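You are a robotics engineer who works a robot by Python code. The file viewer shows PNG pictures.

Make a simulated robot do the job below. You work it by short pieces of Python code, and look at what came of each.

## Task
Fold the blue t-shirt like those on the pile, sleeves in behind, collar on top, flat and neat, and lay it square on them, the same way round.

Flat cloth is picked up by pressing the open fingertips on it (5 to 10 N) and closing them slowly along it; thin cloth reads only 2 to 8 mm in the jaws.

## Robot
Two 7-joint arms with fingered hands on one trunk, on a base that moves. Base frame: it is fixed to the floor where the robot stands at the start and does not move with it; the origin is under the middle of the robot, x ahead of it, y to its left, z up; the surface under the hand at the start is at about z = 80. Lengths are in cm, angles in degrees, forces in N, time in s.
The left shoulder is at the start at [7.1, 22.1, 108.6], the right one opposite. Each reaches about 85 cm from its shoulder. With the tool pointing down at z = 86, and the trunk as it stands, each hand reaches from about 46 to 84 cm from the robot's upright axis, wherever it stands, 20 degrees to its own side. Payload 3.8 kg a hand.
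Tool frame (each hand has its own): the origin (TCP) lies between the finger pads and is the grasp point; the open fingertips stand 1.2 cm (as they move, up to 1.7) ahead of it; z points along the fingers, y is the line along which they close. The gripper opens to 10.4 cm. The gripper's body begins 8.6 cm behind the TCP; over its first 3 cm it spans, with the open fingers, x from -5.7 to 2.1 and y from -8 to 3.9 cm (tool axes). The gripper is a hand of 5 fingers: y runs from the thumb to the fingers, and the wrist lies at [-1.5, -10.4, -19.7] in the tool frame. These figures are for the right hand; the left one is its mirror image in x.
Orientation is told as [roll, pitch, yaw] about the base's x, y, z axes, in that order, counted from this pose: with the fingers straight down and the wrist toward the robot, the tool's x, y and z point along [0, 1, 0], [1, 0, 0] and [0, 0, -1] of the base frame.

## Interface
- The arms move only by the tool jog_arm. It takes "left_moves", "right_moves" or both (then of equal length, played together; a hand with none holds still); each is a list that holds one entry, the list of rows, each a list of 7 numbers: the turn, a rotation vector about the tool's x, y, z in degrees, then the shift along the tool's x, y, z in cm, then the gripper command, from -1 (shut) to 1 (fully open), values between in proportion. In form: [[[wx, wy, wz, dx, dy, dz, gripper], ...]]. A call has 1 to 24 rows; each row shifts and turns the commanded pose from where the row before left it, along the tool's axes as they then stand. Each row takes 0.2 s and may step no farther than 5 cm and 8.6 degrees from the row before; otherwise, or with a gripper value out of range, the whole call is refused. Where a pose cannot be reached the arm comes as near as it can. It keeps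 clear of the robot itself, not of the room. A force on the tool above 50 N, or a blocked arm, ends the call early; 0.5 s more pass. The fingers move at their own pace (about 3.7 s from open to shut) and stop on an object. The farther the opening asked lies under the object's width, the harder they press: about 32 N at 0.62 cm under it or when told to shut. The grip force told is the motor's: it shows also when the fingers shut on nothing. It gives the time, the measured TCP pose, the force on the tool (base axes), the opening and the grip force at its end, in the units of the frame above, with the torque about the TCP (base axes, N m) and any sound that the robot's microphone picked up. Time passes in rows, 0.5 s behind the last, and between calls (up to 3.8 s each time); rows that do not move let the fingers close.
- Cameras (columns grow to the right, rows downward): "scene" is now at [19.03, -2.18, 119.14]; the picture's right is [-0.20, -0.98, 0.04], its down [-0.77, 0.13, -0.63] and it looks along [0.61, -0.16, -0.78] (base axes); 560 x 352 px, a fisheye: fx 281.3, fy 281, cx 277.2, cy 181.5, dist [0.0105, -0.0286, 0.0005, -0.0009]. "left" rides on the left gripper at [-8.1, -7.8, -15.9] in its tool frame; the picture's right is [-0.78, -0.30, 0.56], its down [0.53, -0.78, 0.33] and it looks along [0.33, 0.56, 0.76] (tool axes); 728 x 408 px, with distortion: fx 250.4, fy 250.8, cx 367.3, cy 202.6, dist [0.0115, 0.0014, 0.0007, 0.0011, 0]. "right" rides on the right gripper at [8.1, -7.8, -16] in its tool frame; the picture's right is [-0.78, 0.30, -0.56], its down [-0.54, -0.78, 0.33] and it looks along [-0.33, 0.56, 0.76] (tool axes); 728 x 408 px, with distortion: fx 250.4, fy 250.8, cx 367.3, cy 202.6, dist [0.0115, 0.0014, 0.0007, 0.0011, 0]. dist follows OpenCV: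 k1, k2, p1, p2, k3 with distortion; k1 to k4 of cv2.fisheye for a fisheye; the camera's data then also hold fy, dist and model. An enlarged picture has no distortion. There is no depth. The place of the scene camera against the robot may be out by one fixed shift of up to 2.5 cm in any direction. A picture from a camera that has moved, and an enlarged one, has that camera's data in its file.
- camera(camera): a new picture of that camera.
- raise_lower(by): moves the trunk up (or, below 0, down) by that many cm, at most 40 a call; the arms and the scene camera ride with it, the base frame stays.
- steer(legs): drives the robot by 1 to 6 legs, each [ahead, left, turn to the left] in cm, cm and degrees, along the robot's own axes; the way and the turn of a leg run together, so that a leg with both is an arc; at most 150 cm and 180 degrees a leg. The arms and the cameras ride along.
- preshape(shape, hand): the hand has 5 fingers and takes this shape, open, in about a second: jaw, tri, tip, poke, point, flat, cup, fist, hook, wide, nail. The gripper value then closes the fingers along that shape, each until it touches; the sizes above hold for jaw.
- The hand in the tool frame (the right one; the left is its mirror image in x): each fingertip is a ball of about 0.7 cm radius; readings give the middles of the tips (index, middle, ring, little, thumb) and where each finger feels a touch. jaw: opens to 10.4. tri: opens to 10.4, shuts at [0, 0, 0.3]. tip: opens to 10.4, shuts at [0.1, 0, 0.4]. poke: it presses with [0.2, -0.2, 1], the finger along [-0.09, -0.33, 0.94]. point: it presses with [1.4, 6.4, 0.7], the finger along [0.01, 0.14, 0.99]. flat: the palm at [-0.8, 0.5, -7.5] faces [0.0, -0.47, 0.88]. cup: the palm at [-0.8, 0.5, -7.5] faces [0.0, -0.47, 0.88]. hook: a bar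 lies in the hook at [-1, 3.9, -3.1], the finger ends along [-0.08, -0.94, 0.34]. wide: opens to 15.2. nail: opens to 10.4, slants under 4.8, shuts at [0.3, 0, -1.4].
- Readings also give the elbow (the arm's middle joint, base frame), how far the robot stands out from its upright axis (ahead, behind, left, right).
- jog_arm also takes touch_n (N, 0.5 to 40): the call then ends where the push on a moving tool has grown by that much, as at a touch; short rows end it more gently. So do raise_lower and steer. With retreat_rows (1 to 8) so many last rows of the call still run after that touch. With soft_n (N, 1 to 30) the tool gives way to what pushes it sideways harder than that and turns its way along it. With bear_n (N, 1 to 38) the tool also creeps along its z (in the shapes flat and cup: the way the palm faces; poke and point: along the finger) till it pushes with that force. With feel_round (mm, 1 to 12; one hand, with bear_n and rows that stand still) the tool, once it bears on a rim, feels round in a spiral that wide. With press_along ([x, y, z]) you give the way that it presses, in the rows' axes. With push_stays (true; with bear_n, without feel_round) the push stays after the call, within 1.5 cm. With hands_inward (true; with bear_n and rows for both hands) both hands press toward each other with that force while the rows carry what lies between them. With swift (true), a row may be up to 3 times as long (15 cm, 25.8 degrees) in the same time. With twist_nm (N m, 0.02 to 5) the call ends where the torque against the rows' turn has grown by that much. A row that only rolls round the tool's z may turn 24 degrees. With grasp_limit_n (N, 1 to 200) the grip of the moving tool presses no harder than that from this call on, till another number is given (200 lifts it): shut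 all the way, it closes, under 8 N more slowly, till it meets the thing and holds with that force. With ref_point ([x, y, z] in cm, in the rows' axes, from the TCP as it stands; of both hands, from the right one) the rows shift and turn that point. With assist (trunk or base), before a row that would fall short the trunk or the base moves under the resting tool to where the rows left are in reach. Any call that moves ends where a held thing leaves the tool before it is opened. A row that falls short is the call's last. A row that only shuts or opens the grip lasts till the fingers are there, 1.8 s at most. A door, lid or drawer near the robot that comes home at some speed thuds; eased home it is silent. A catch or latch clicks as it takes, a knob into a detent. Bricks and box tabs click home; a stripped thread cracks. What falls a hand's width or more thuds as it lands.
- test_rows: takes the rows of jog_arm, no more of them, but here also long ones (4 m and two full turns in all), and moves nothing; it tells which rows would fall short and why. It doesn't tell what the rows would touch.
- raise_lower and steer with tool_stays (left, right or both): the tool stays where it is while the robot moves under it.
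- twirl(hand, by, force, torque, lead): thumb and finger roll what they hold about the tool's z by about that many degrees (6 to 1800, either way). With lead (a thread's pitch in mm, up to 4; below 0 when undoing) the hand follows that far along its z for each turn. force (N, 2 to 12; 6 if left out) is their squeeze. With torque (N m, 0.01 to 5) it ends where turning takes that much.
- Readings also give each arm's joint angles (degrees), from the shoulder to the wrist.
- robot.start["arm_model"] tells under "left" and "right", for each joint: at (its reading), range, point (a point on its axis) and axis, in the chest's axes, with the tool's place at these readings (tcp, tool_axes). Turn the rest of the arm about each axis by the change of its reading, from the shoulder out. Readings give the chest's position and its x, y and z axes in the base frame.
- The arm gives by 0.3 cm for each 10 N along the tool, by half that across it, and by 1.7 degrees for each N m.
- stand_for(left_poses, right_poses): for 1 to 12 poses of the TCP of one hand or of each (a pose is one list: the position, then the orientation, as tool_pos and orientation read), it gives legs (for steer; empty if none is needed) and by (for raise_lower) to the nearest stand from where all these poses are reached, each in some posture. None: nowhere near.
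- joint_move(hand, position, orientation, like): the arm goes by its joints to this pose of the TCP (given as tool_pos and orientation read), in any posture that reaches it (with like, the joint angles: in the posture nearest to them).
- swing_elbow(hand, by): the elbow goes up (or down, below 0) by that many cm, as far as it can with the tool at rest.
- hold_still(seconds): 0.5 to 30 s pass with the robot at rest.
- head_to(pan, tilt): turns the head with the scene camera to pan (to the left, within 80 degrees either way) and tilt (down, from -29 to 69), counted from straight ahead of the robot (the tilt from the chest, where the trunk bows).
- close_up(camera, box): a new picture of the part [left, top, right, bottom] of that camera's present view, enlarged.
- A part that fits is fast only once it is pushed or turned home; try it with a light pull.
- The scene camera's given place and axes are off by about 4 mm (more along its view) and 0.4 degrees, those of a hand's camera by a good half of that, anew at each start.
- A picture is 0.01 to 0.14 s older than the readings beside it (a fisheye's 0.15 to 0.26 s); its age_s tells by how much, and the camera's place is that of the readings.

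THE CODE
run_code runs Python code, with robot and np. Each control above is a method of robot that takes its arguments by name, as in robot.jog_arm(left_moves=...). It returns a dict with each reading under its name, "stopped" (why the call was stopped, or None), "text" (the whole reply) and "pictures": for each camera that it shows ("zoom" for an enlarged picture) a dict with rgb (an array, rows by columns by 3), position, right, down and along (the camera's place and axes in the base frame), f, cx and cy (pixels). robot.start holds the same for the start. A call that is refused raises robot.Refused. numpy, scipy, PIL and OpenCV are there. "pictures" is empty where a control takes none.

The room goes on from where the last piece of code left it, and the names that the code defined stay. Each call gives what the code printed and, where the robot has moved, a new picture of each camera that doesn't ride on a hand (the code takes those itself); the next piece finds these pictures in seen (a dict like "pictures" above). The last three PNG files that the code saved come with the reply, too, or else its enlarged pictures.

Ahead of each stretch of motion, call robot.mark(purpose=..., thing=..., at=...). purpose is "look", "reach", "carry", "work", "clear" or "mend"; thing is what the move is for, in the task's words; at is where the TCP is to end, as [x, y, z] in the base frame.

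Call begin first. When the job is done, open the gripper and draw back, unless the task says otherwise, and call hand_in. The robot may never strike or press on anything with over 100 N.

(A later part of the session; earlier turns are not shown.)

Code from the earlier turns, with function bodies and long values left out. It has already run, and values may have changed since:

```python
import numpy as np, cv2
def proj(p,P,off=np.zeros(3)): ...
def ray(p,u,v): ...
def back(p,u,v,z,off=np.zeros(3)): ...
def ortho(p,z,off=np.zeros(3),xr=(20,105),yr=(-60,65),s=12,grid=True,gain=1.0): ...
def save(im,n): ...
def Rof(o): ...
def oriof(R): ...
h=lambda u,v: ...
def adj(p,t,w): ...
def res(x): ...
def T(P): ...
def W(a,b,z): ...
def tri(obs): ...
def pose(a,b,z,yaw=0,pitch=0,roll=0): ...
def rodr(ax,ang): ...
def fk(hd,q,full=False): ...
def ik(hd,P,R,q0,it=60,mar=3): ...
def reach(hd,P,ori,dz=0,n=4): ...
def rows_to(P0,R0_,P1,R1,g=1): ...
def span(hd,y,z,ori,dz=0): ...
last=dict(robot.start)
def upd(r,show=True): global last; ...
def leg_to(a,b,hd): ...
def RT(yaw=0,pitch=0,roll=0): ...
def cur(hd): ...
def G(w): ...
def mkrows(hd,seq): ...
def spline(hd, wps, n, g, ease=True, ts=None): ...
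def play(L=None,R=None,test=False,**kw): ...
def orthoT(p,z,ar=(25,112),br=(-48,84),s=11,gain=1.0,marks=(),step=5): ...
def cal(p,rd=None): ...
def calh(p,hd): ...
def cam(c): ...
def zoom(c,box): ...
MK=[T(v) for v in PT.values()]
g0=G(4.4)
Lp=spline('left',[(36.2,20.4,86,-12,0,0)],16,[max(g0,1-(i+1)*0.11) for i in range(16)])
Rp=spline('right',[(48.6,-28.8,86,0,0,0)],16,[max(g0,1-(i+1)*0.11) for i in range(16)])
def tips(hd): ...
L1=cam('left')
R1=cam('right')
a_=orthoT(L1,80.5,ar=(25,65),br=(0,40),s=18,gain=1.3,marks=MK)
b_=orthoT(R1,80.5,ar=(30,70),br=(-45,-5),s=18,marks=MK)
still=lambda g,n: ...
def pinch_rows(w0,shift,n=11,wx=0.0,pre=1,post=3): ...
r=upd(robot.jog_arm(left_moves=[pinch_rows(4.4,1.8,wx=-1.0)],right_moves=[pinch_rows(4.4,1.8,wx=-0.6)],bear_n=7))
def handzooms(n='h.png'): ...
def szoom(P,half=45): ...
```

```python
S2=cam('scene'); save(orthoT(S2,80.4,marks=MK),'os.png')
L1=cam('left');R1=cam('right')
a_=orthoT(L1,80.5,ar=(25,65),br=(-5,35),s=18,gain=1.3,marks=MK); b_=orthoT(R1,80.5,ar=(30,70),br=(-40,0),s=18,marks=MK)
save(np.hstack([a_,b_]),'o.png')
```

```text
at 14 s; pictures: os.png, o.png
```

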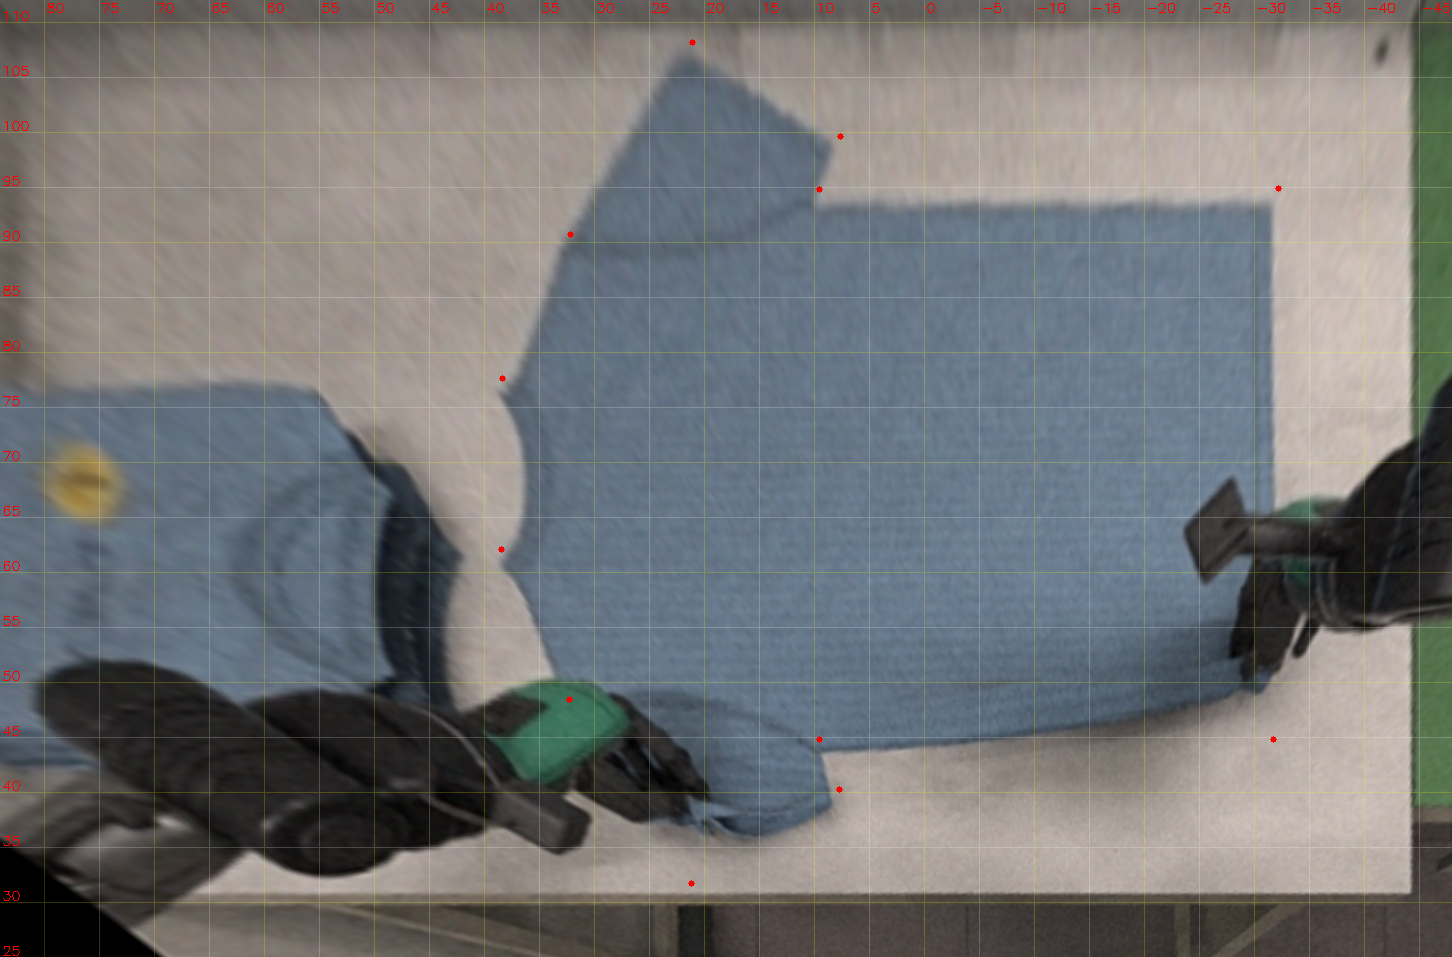

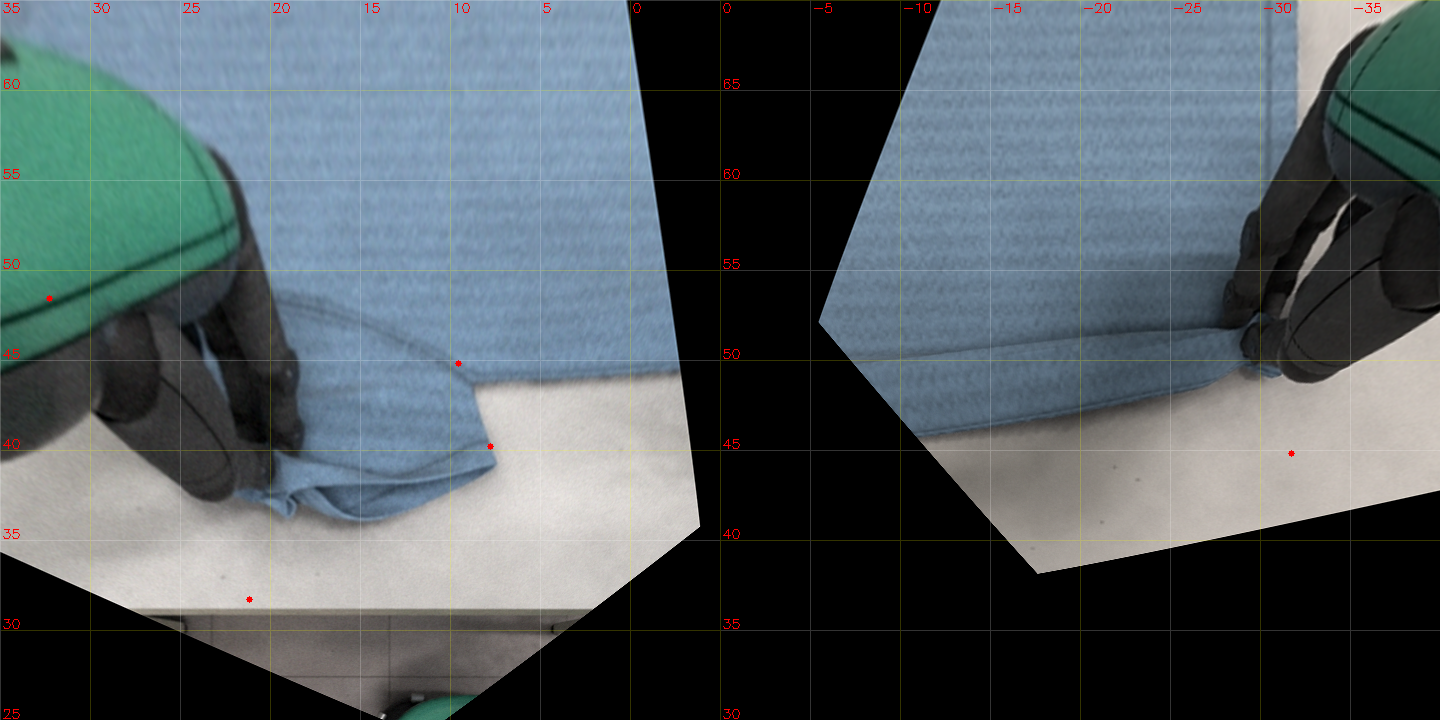

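```python
robot.mark(purpose='carry',thing='blue t-shirt, drawn nearer and in line with the pile',at=list(W(26,20,84.5)))
play(spline('left',[(37.9,19.9,84.5,-10,0,0)],4,-1),spline('right',[(50.4,-28.8,83.6,0,0,0)],4,-1))
r=upd(robot.steer(legs=[[-12,0,0]]))
S2=cam('scene'); save(orthoT(S2,80.4,ar=(15,102),marks=[m-[13,0] for m in MK]),'os.png')
handzooms()
```

```text
t 15.3 stopped: None
  left [37.93 20.04 84.04] [  0.1    0.2  -10.23] F [ 0.4  0.  -0.2] w 0.36 g 31.6 elb [ -0.27  38.34 111.52]
  right [ 50.49 -28.81  83.22] [ 0.    0.3  -0.03] F [0.4 0.5 0.3] w 0.49 g 32.0 elb [ 22.97 -53.61 118.8 ]
  base [ -3.85 -13.16] -0.23 chest [ -0.82 -12.72 109.35]
t 16.6 stopped: None
  left [26.41 20.08 83.87] [  0.     0.4  -10.23] F [ 0.  -0.5  0.1] w 0.36 g 32.3 elb [-12.    38.49 111.51]
  right [ 38.93 -28.74  82.96] [ 0.    0.5  -0.03] F [0.  0.2 0.2] w 0.49 g 31.4 elb [ 11.26 -53.58 118.7 ]
  base [-15.97 -12.65] -0.43 chest [-12.28 -12.64 109.32]
at 17 s; pictures: scene, os.png, h.png
```

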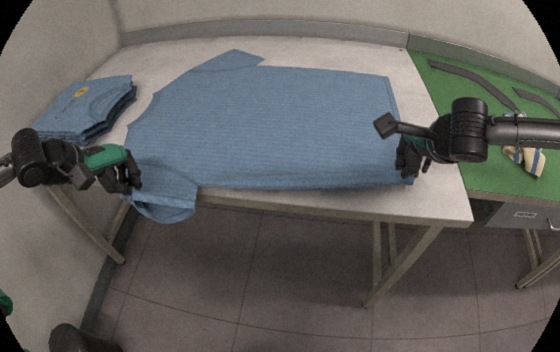

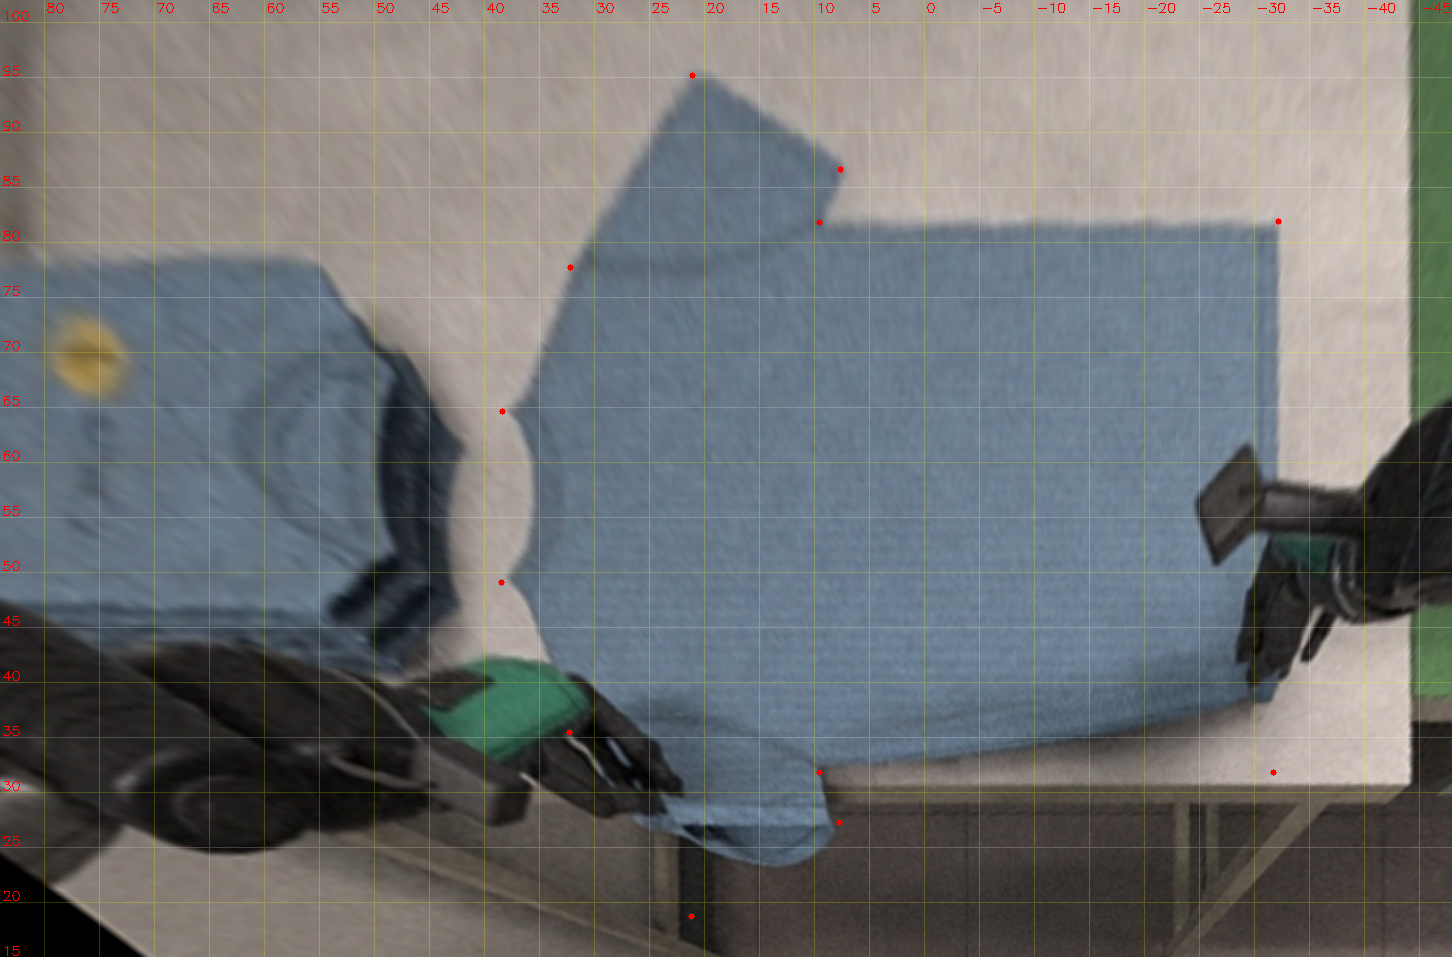

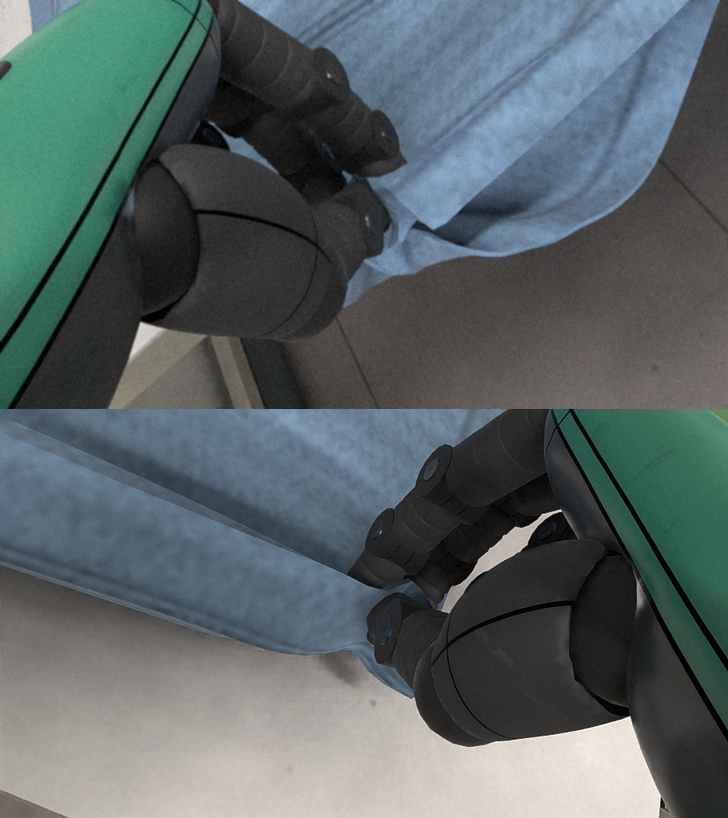

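```python
robot.mark(purpose='work',thing='fold the near side and sleeve of the blue t-shirt in',at=list(W(58,20,83)))
FA=42.3
wl=[(FA-15.6*np.cos(np.radians(t)),20.0,81.5+15.4*np.sin(np.radians(t)),-10+10*(t-10)/90,12*(t-10)/90,0) for t in (30,50,75,100)]
wr=[(39.6,-28.8,84.2,0,2,0),(40.4,-28.8,84.8,0,5,0),(41.6,-28.8,85.2,0,8,0),(43.0,-28.8,85.2,0,12,0)]
ts=[.22,.44,.72,1]
Lp=spline('left',wl,14,-1,ts=ts); Rp=spline('right',wr,14,-1,ts=ts)
play(Lp,Rp)
handzooms()
save(zoom('scene',[110,40,430,240])['rgb'],'s.png')
save(np.vstack([cam('left')['rgb'],cam('right')['rgb']]),'o.png')
```

```text
t 20.5 stopped: None
  left [44.74 19.95 96.88] [ 0.1  11.7  -0.13] F [ 0.1 -0.2  0.1] w 0.33 g 32.6 elb [  9.68  32.43 106.81]
  right [ 42.83 -28.78  85.36] [ 0.   11.8  -0.03] F [0.6 0.2 0.3] w 0.46 g 31.7 elb [ 13.62 -50.48 119.1 ]
  base [-15.99 -12.65] -0.43 chest [-12.56 -12.66 109.35]
at 21 s; pictures: scene, h.png, s.png, o.png
```

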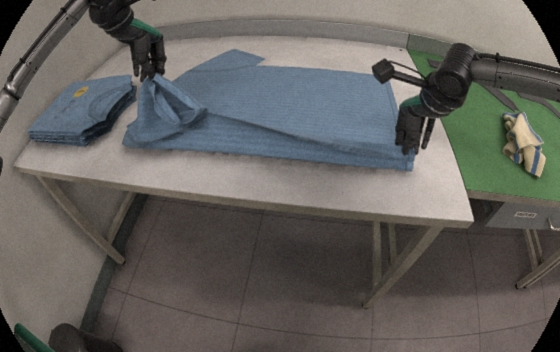

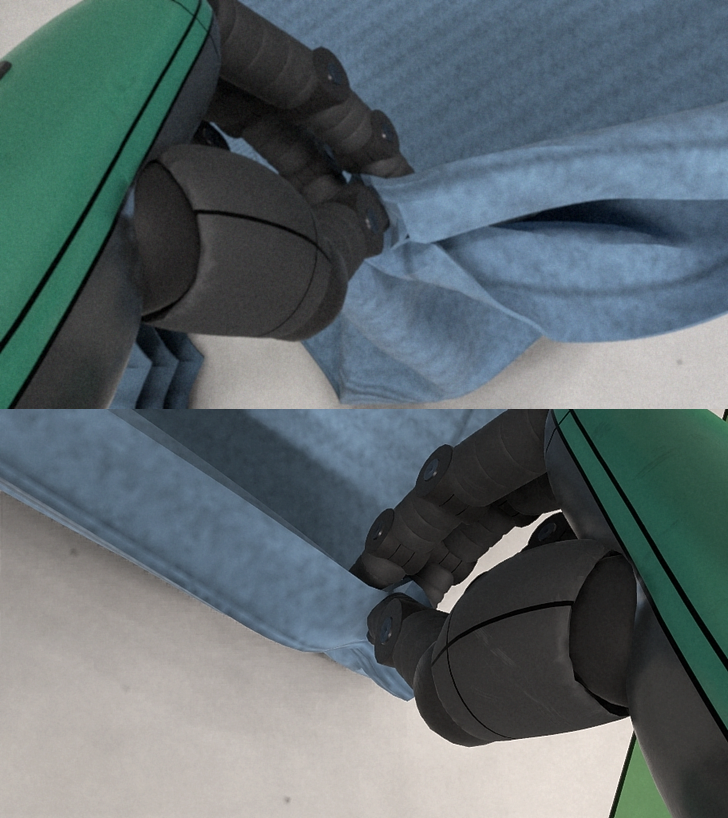

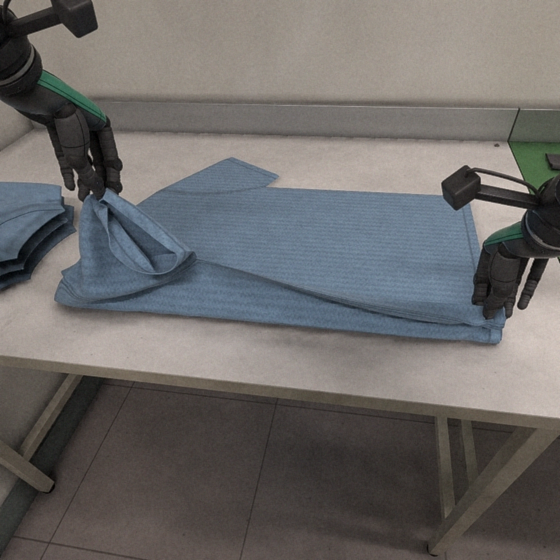

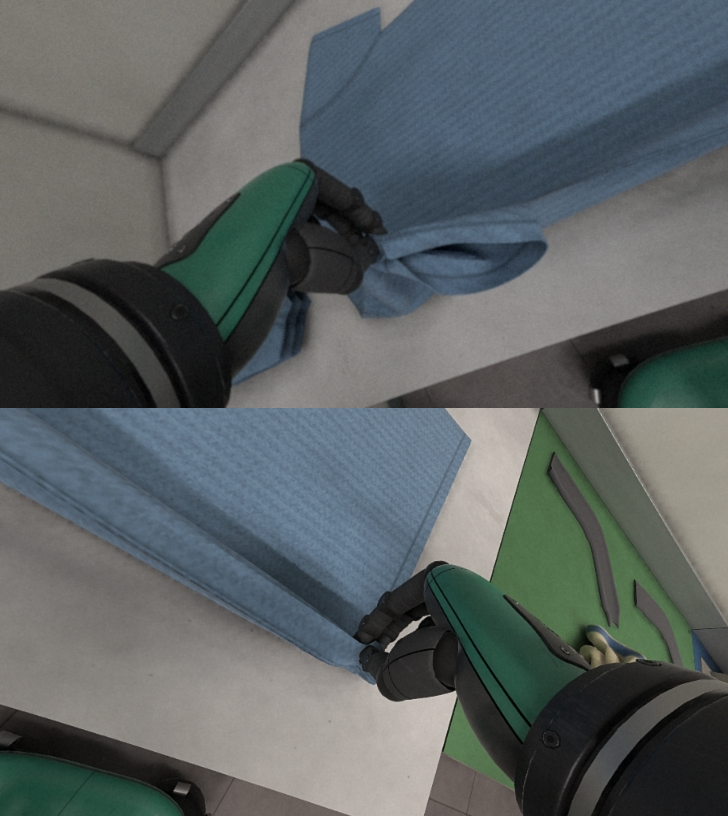

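```python
r=upd(robot.steer(legs=[[12,0,0]],tool_stays='both'))
wl=[(FA+15.4*np.cos(np.radians(t)),20.0,81.5+15.0*np.sin(np.radians(t)),10*(80-t)/70,12+18*(80-t)/70,0) for t in (55,35,16)]
wr=[(44.2,-28.8,84.9,0,20,0),(45.2,-28.8,84.4,0,27,0),(46.0,-28.8,83.8,0,33,0)]
ts=[.38,.7,1]
Lp=spline('left',wl,12,-1,ts=ts); Rp=spline('right',wr,12,-1,ts=ts)
r=play(Lp,Rp,test=True)
if 'every row is in reach' in r['text']:
    play(Lp,Rp)
    handzooms()
    save(zoom('scene',[110,40,450,260])['rgb'],'s.png')
    S2=cam('scene'); save(orthoT(S2,81,ar=(25,102),br=(-45,50),s=13,marks=[m-[13,0] for m in MK]),'os.png')
```

```text
t 24.2 stopped: None
  left [44.74 20.05 96.91] [ 0.1  11.6  -0.13] F [-0.4 -0.4  0.2] w 0.33 g 32.3 elb [ 11.75  37.55 107.8 ]
  right [ 42.81 -28.84  85.47] [-0.2  11.6  -0.13] F [ 0.1 -0.1  0.1] w 0.46 g 32.3 elb [ 20.34 -55.52 120.39]
  base [ -3.83 -12.52] -0.73 chest [ -0.57 -12.71 109.34]
every row is in reach
left fingertips at the last pose, as now bent (base frame): [[61.0, 0.3, 85.0], [61.4, 2.2, 84.9], [61.3, 3.8, 85.5], [62.4, 5.2, 86.4], [61.1, 1.3, 85.6]]
right fingertips at the last pose, as now bent (base frame): [[35.5, -41.3, 83.1], [35.2, -43.0, 82.8], [34.3, -44.4, 83.4], [34.6, -46.1, 84.4], [34.8, -42.1, 83.8]]
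t 27.3 stopped: None
  left [57.18 20.02 85.67] [ 0.1  28.2   9.27] F [-0.4  0.2  0.3] w 0.33 g 32.1 elb [ 25.19  28.48 103.31]
  right [ 46.   -28.73  83.77] [-0.1  33.1  -0.23] F [-0.2  0.4  0.2] w 0.4 g 31.8 elb [ 25.71 -51.03 118.29]
  base [ -3.84 -12.51] -0.73 chest [ -0.54 -12.7  109.34]
at 27 s; pictures: scene, h.png, s.png, os.png
```

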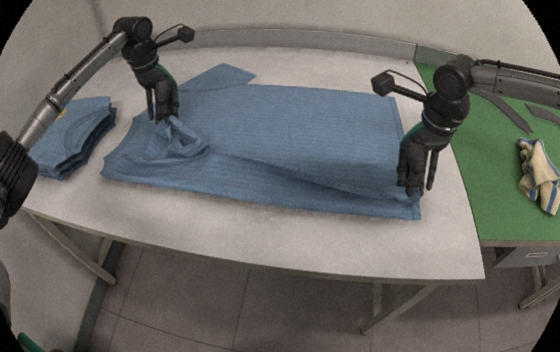

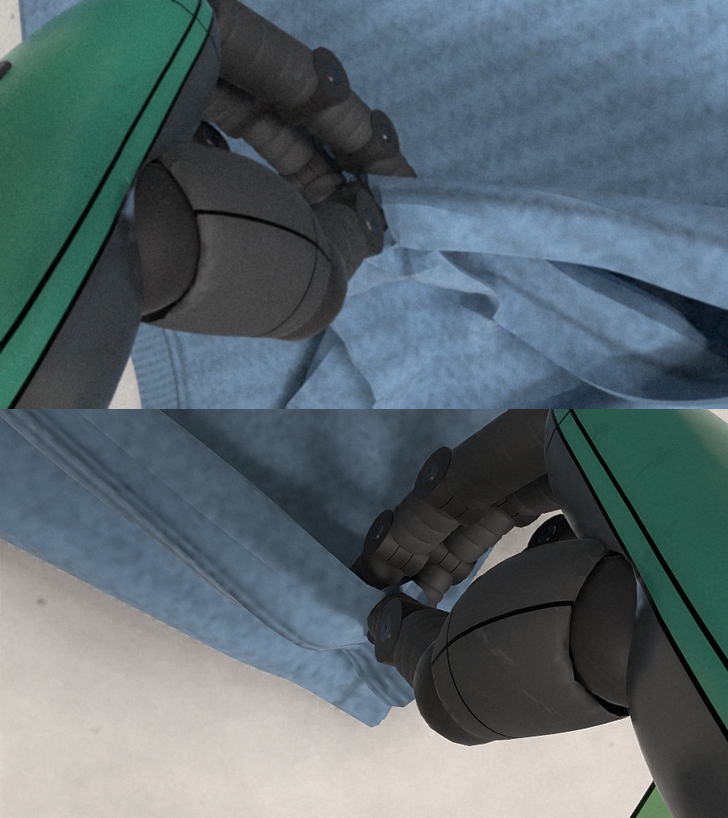

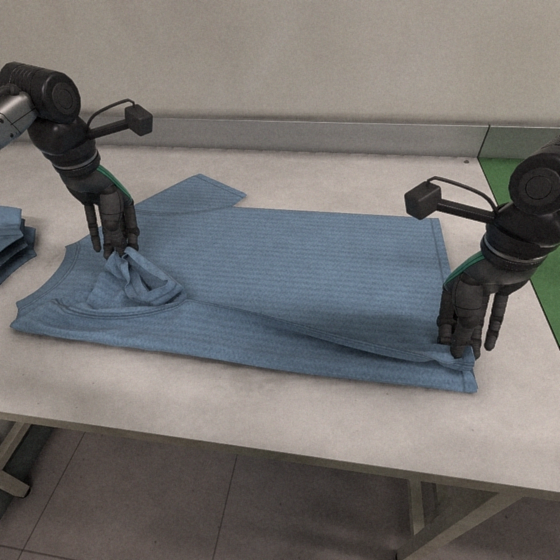

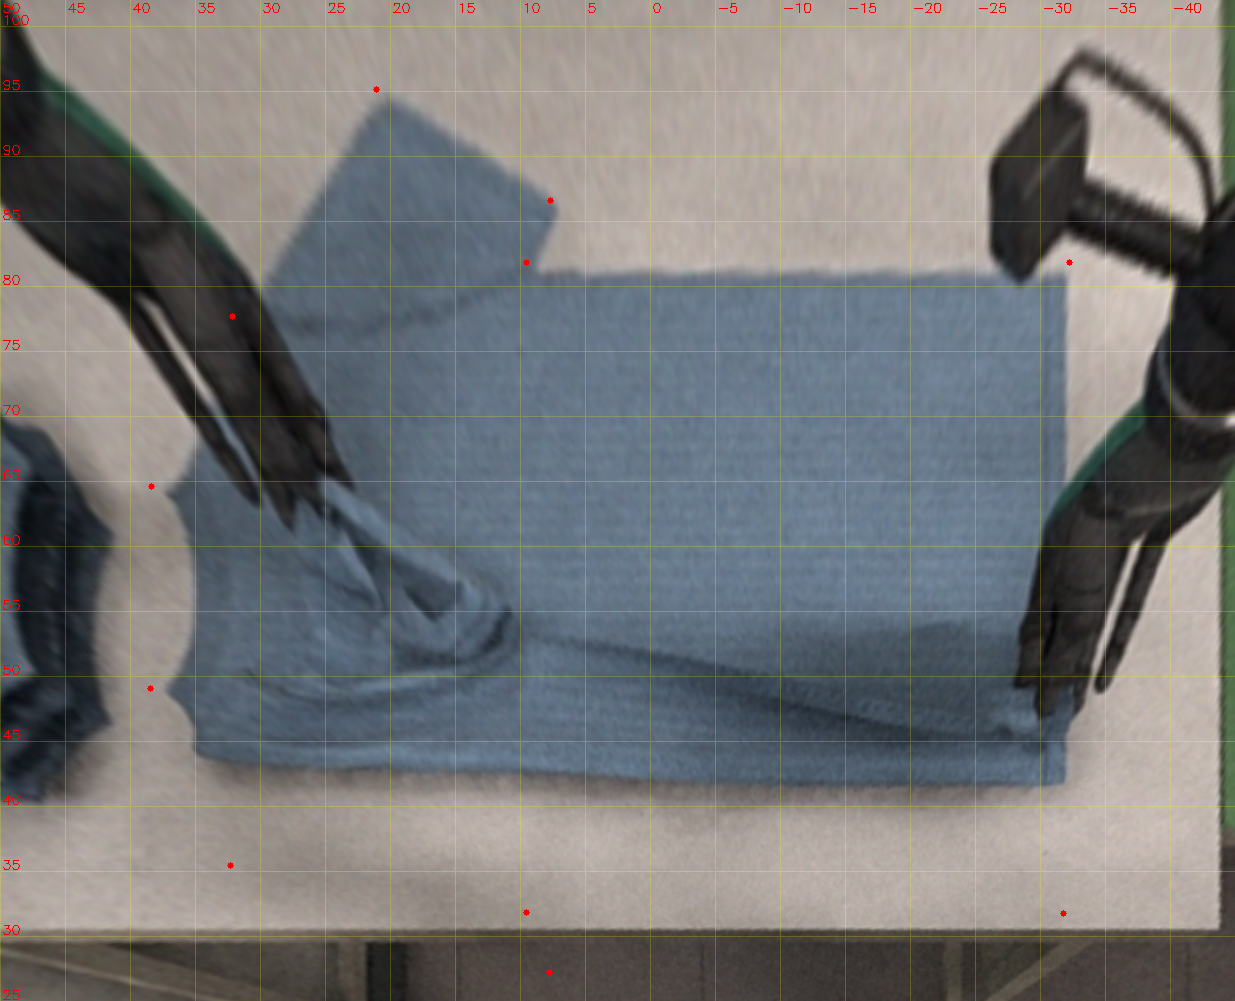

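```python
Lp=spline('left',[(57.3,20.0,83.6,10,30,0)],4,-1); Rp=spline('right',[(47.3,-28.8,83.2,0,40,0)],4,-1)
play(Lp,Rp)
robot.mark(purpose='clear',thing='near flap of the blue t-shirt',at=list(W(60,20,86)))
gs=[G(0.55*(i+1)+0.3) for i in range(7)]
Lp=spline('left',[(59.3,20.3,84.4,10,22,0)],7,gs,ease=False); Rp=spline('right',[(49.0,-28.8,84.2,0,30,0)],7,gs,ease=False)
play(Lp,Rp)
handzooms()
save(zoom('scene',[110,40,450,260])['rgb'],'s.png')
save(np.hstack([szoom(cur('left')[0]-[0,0,3],55)['rgb'],szoom(cur('right')[0]-[0,0,3],55)['rgb']]),'o.png')
```

```text
t 28.5 stopped: None
  left [57.29 19.94 83.56] [ 0.1  30.4   9.97] F [-0.2  0.2  0.1] w 0.33 g 31.9 elb [ 25.64  27.68 103.1 ]
  right [ 47.33 -28.77  83.19] [ 0.2  39.9   0.27] F [0.5 0.1 0.2] w 0.3 g 31.9 elb [ 27.46 -49.08 116.81]
  base [ -3.84 -12.51] -0.73 chest [ -0.56 -12.7  109.45]
t 30.4 stopped: None
  left [59.3  20.38 84.36] [ 0.   22.1   9.87] F [0.  0.2 0.3] w 3.93 g 0.0 elb [ 24.78  28.69 103.01]
  right [ 48.97 -28.86  84.23] [ 0.   30.4   0.17] F [ 0.1 -0.4  0.4] w 4.12 g 0.1 elb [ 26.34 -50.08 118.29]
  base [ -3.84 -12.51] -0.73 chest [ -0.57 -12.72 109.45]
at 31 s; pictures: scene, h.png, s.png, o.png
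```

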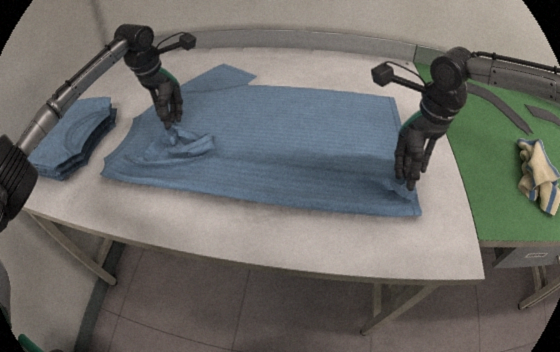

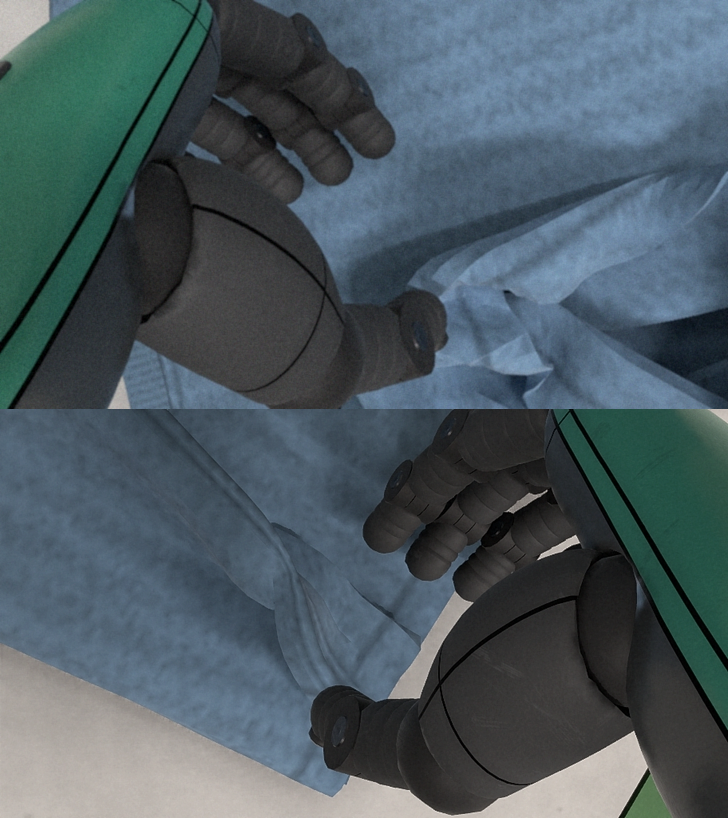

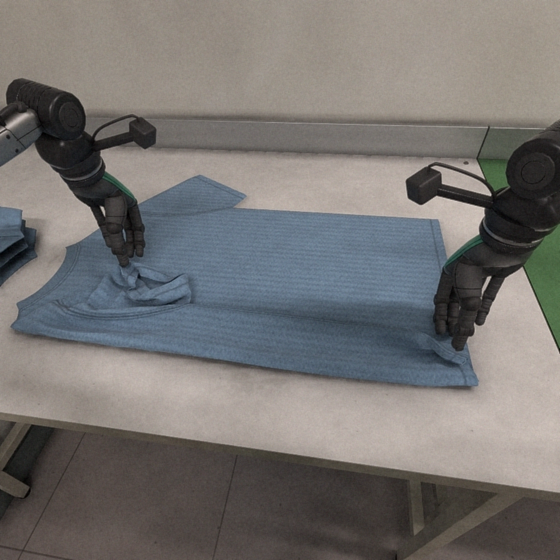

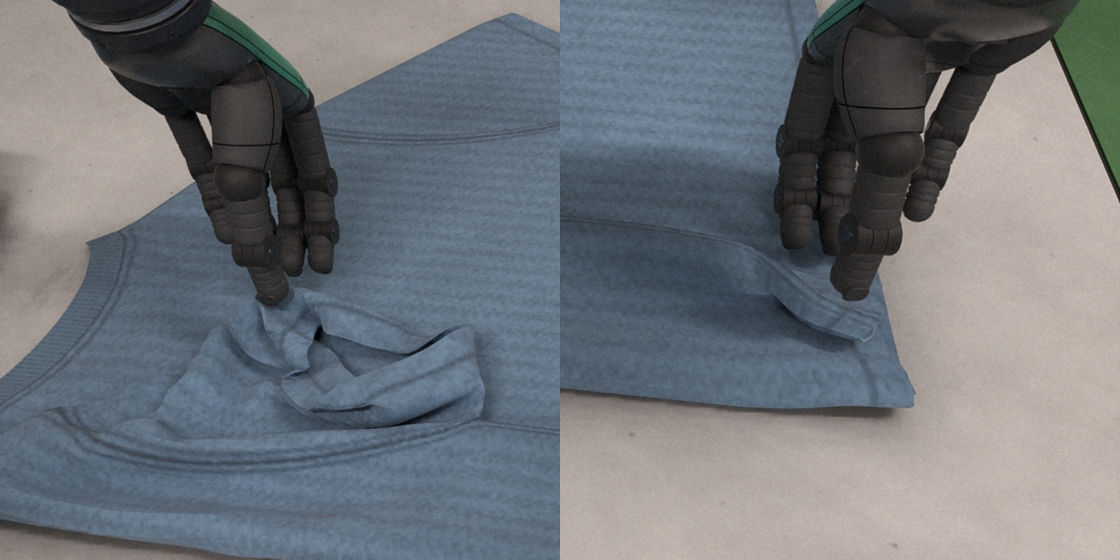

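```python
L1=cam('left');R1=cam('right')
a_=orthoT(L1,82,ar=(38,70),br=(3,35),s=22,gain=1.4); b_=orthoT(R1,82,ar=(36,68),br=(-40,-8),s=22,gain=1.3)
ZL=szoom(W(53,18,82),50); ZR=szoom(W(47,-27,82),50)
c_=orthoT(ZL,82,ar=(38,70),br=(3,35),s=22,gain=1.3); d_=orthoT(ZR,82,ar=(36,68),br=(-40,-8),s=22,gain=1.3)
save(np.vstack([np.hstack([a_,b_]),np.hstack([c_,d_])]),'o.png')
print(tips('left'));print(tips('right'))
ZLh=zoom('left',[350,220,560,400]); save(np.clip(ZLh['rgb']*1.4,0,255).astype(np.uint8),'h.png')
```

```text
[[61.71 20.16 83.  ]
 [61.39 21.8  83.04]
 [61.52 23.43 83.21]
 [61.83 25.21 84.34]
 [56.65 19.84 85.11]]
[[ 51.17 -28.24  82.45]
 [ 51.21 -29.96  82.43]
 [ 51.32 -31.62  82.87]
 [ 52.17 -33.16  83.69]
 [ 46.35 -28.88  85.48]]
at 31 s; pictures: o.png, h.png
```

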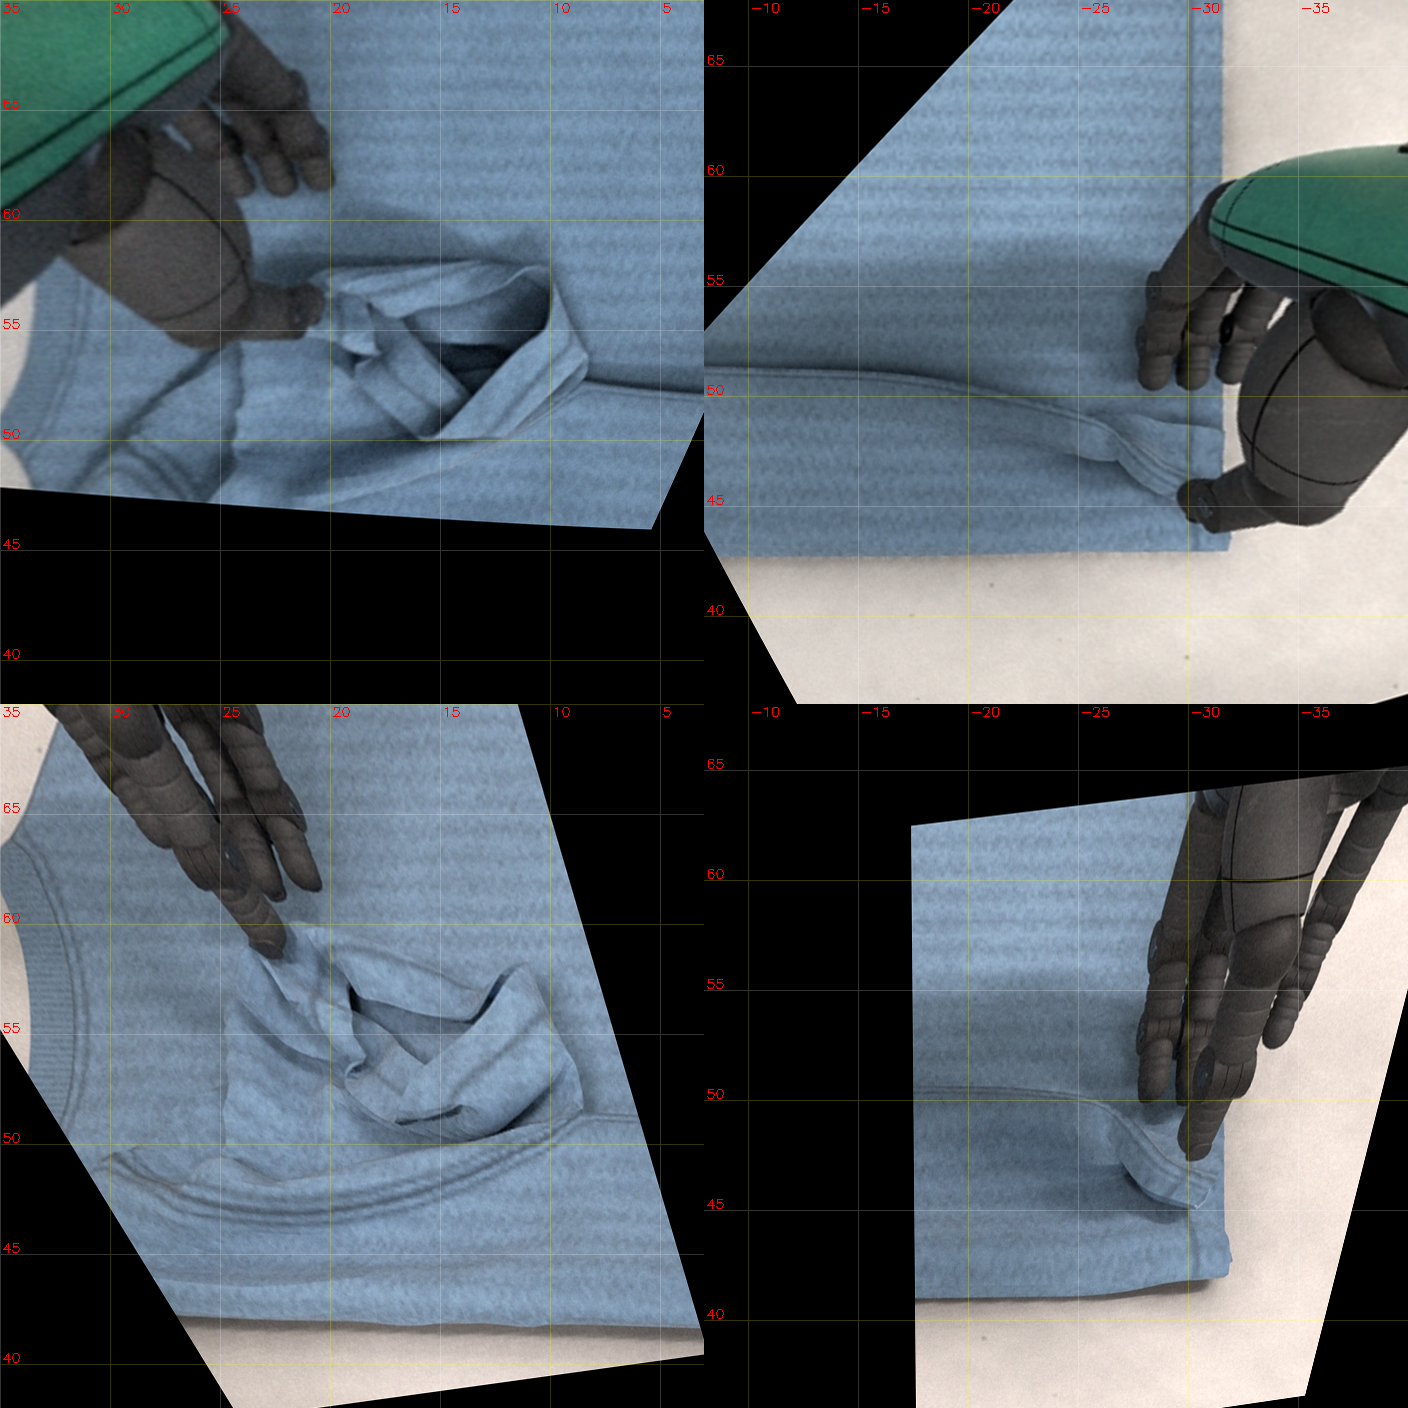

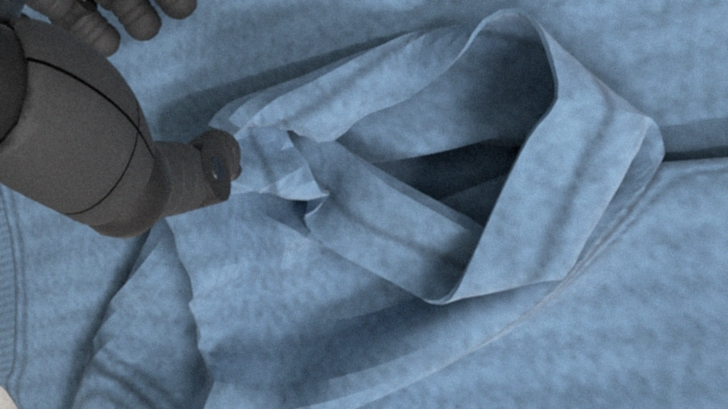

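```python
def by_tip(hd,i,a,b,z,yaw,pitch,roll=0):
    P=W(a,b,z)-RT(yaw,pitch,roll)@np.array(last[hd+'_fingertips'][i]); return tuple(T(P))+(yaw,pitch,roll)
robot.mark(purpose='work',thing='smooth the near sleeve and hem corner of the blue t-shirt',at=list(W(66,13,83)))
gw=G(4.1)
wl=[by_tip('left',4,53.5,19,86.6,0,10),by_tip('left',4,47.8,17.3,85.4,-12,-3),by_tip('left',4,47.3,17.2,82.2,-15,-6)]
wr=[by_tip('right',4,45.0,-29.2,85.8,0,12),by_tip('right',4,43.4,-29.6,84.6,0,-5),by_tip('right',4,43.4,-29.6,82.3,0,-10)]
ts=[.33,.7,1]
play(spline('left',wl,10,gw,ts=ts),spline('right',wr,10,gw,ts=ts))
save(np.hstack([szoom(W(53,18,82),50)['rgb'],szoom(W(47,-27,82),50)['rgb']]),'s0.png')
wl=[by_tip('left',4,55,15.5,82.2,-15,-6),by_tip('left',4,62,13.8,82.2,-15,-6),by_tip('left',4,64.5,13.2,84.0,-15,-4)]
wr=[by_tip('right',4,48,-29.6,82.3,0,-10),by_tip('right',4,53,-29.6,82.4,0,-10),by_tip('right',4,55.5,-29.6,84.2,0,-8)]
ts=[.42,.8,1]
play(spline('left',wl,13,gw,ts=ts),spline('right',wr,13,gw,ts=ts))
save(np.hstack([szoom(W(55,18,82),55)['rgb'],szoom(W(47,-27,82),55)['rgb']]),'s.png')
save(np.vstack([np.clip(cam('left')['rgb']*1.4,0,255).astype(np.uint8),cam('right')['rgb']]),'o.png')
```

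```text
t 33.1 stopped: None
  left [49.93 16.47 82.79] [ -0.3   -6.   -14.63] F [0.1 0.2 0.1] w 4.03 g 0.1 elb [ 10.01  37.81 105.1 ]
  right [ 46.3  -29.54  83.03] [ -0.1  -10.4   -0.13] F [ 0.2 -0.1  0.5] w 4.16 g 0.0 elb [ 20.65 -56.59 117.7 ]
  base [ -3.84 -12.51] -0.73 chest [ -0.52 -12.72 109.35]
t 36.0 stopped: None
  left [67.3  12.33 84.63] [  0.    -4.3  -15.43] F [-0.2  0.1 -0.2] w 4.06 g 0.2 elb [ 25.13  27.62 101.1 ]
  right [ 58.27 -29.56  84.78] [ 0.3  -7.8  -0.13] F [-0.1  0.1  0.4] w 4.16 g 0.1 elb [ 24.89 -52.04 118.29]
  base [ -3.84 -12.51] -0.73 chest [ -0.57 -12.7  109.46]
at 36 s; pictures: scene, s0.png, s.png, o.png
```

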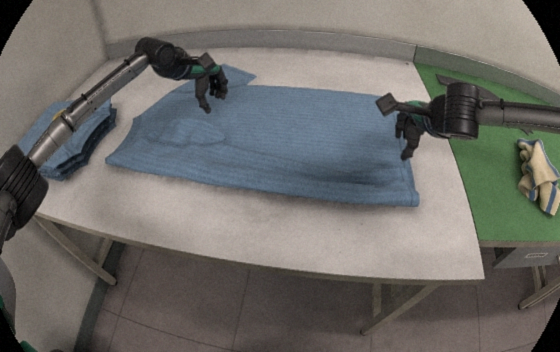

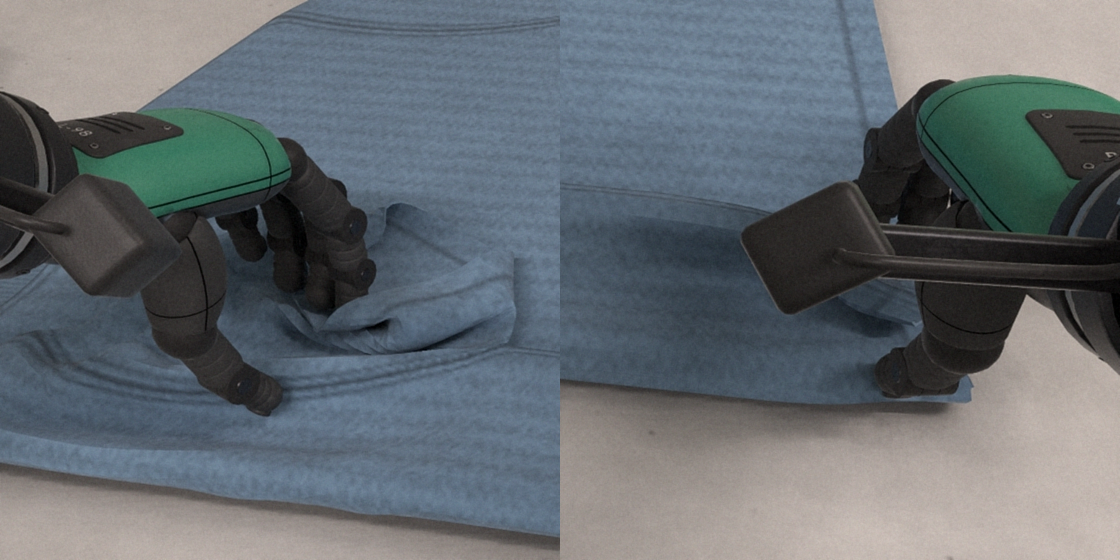

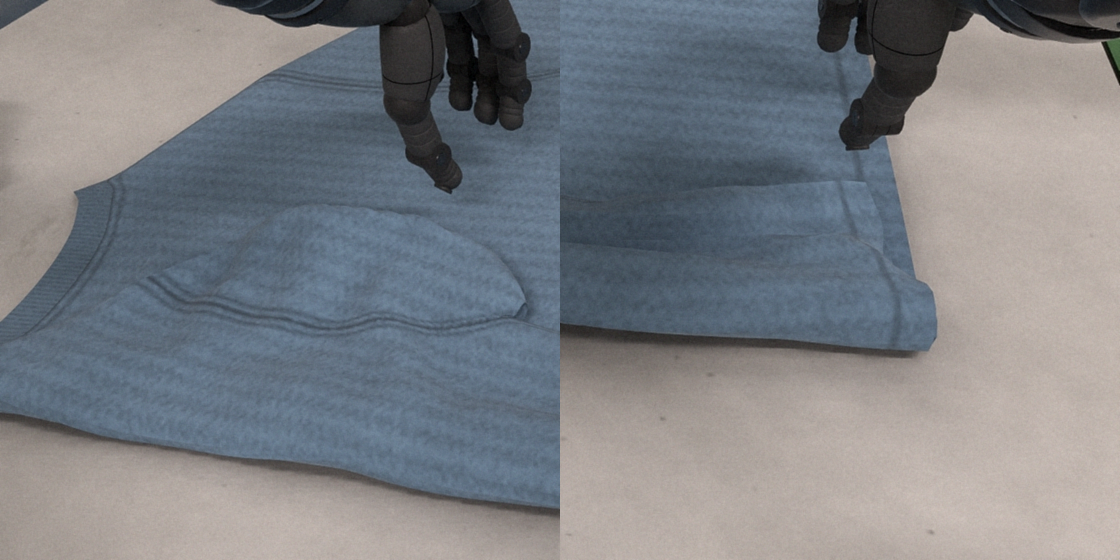

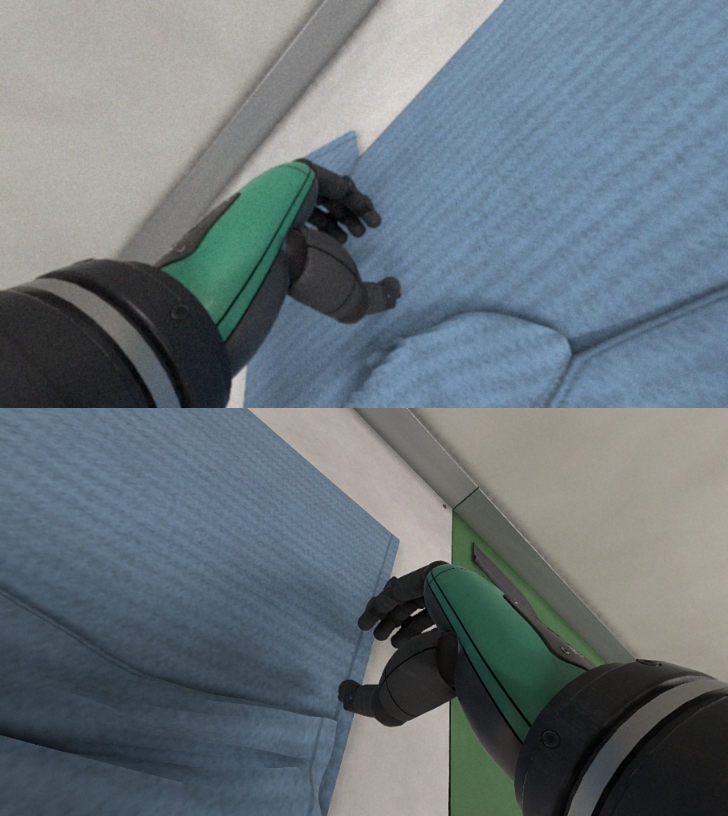

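```python
Za=zoom('scene',[90,50,450,230]); save(Za['rgb'],'s.png')
Zb=zoom('scene',[95,55,275,200]); Zc=zoom('scene',[265,70,445,220])
o1=orthoT(Zb,81,ar=(35,100),br=(0,45),s=16,gain=1.3); o2=orthoT(Zc,81,ar=(35,100),br=(-40,0),s=16,gain=1.3)
save(np.hstack([o1,o2]),'os.png')
ZLh=zoom('left',[330,260,600,408]); ZRh=zoom('right',[100,250,370,408])
save(np.vstack([np.clip(ZLh['rgb']*1.5,0,255).astype(np.uint8),np.clip(ZRh['rgb']*1.4,0,255).astype(np.uint8)]),'h.png')
```

```text
at 36 s; pictures: s.png, os.png, h.png
```

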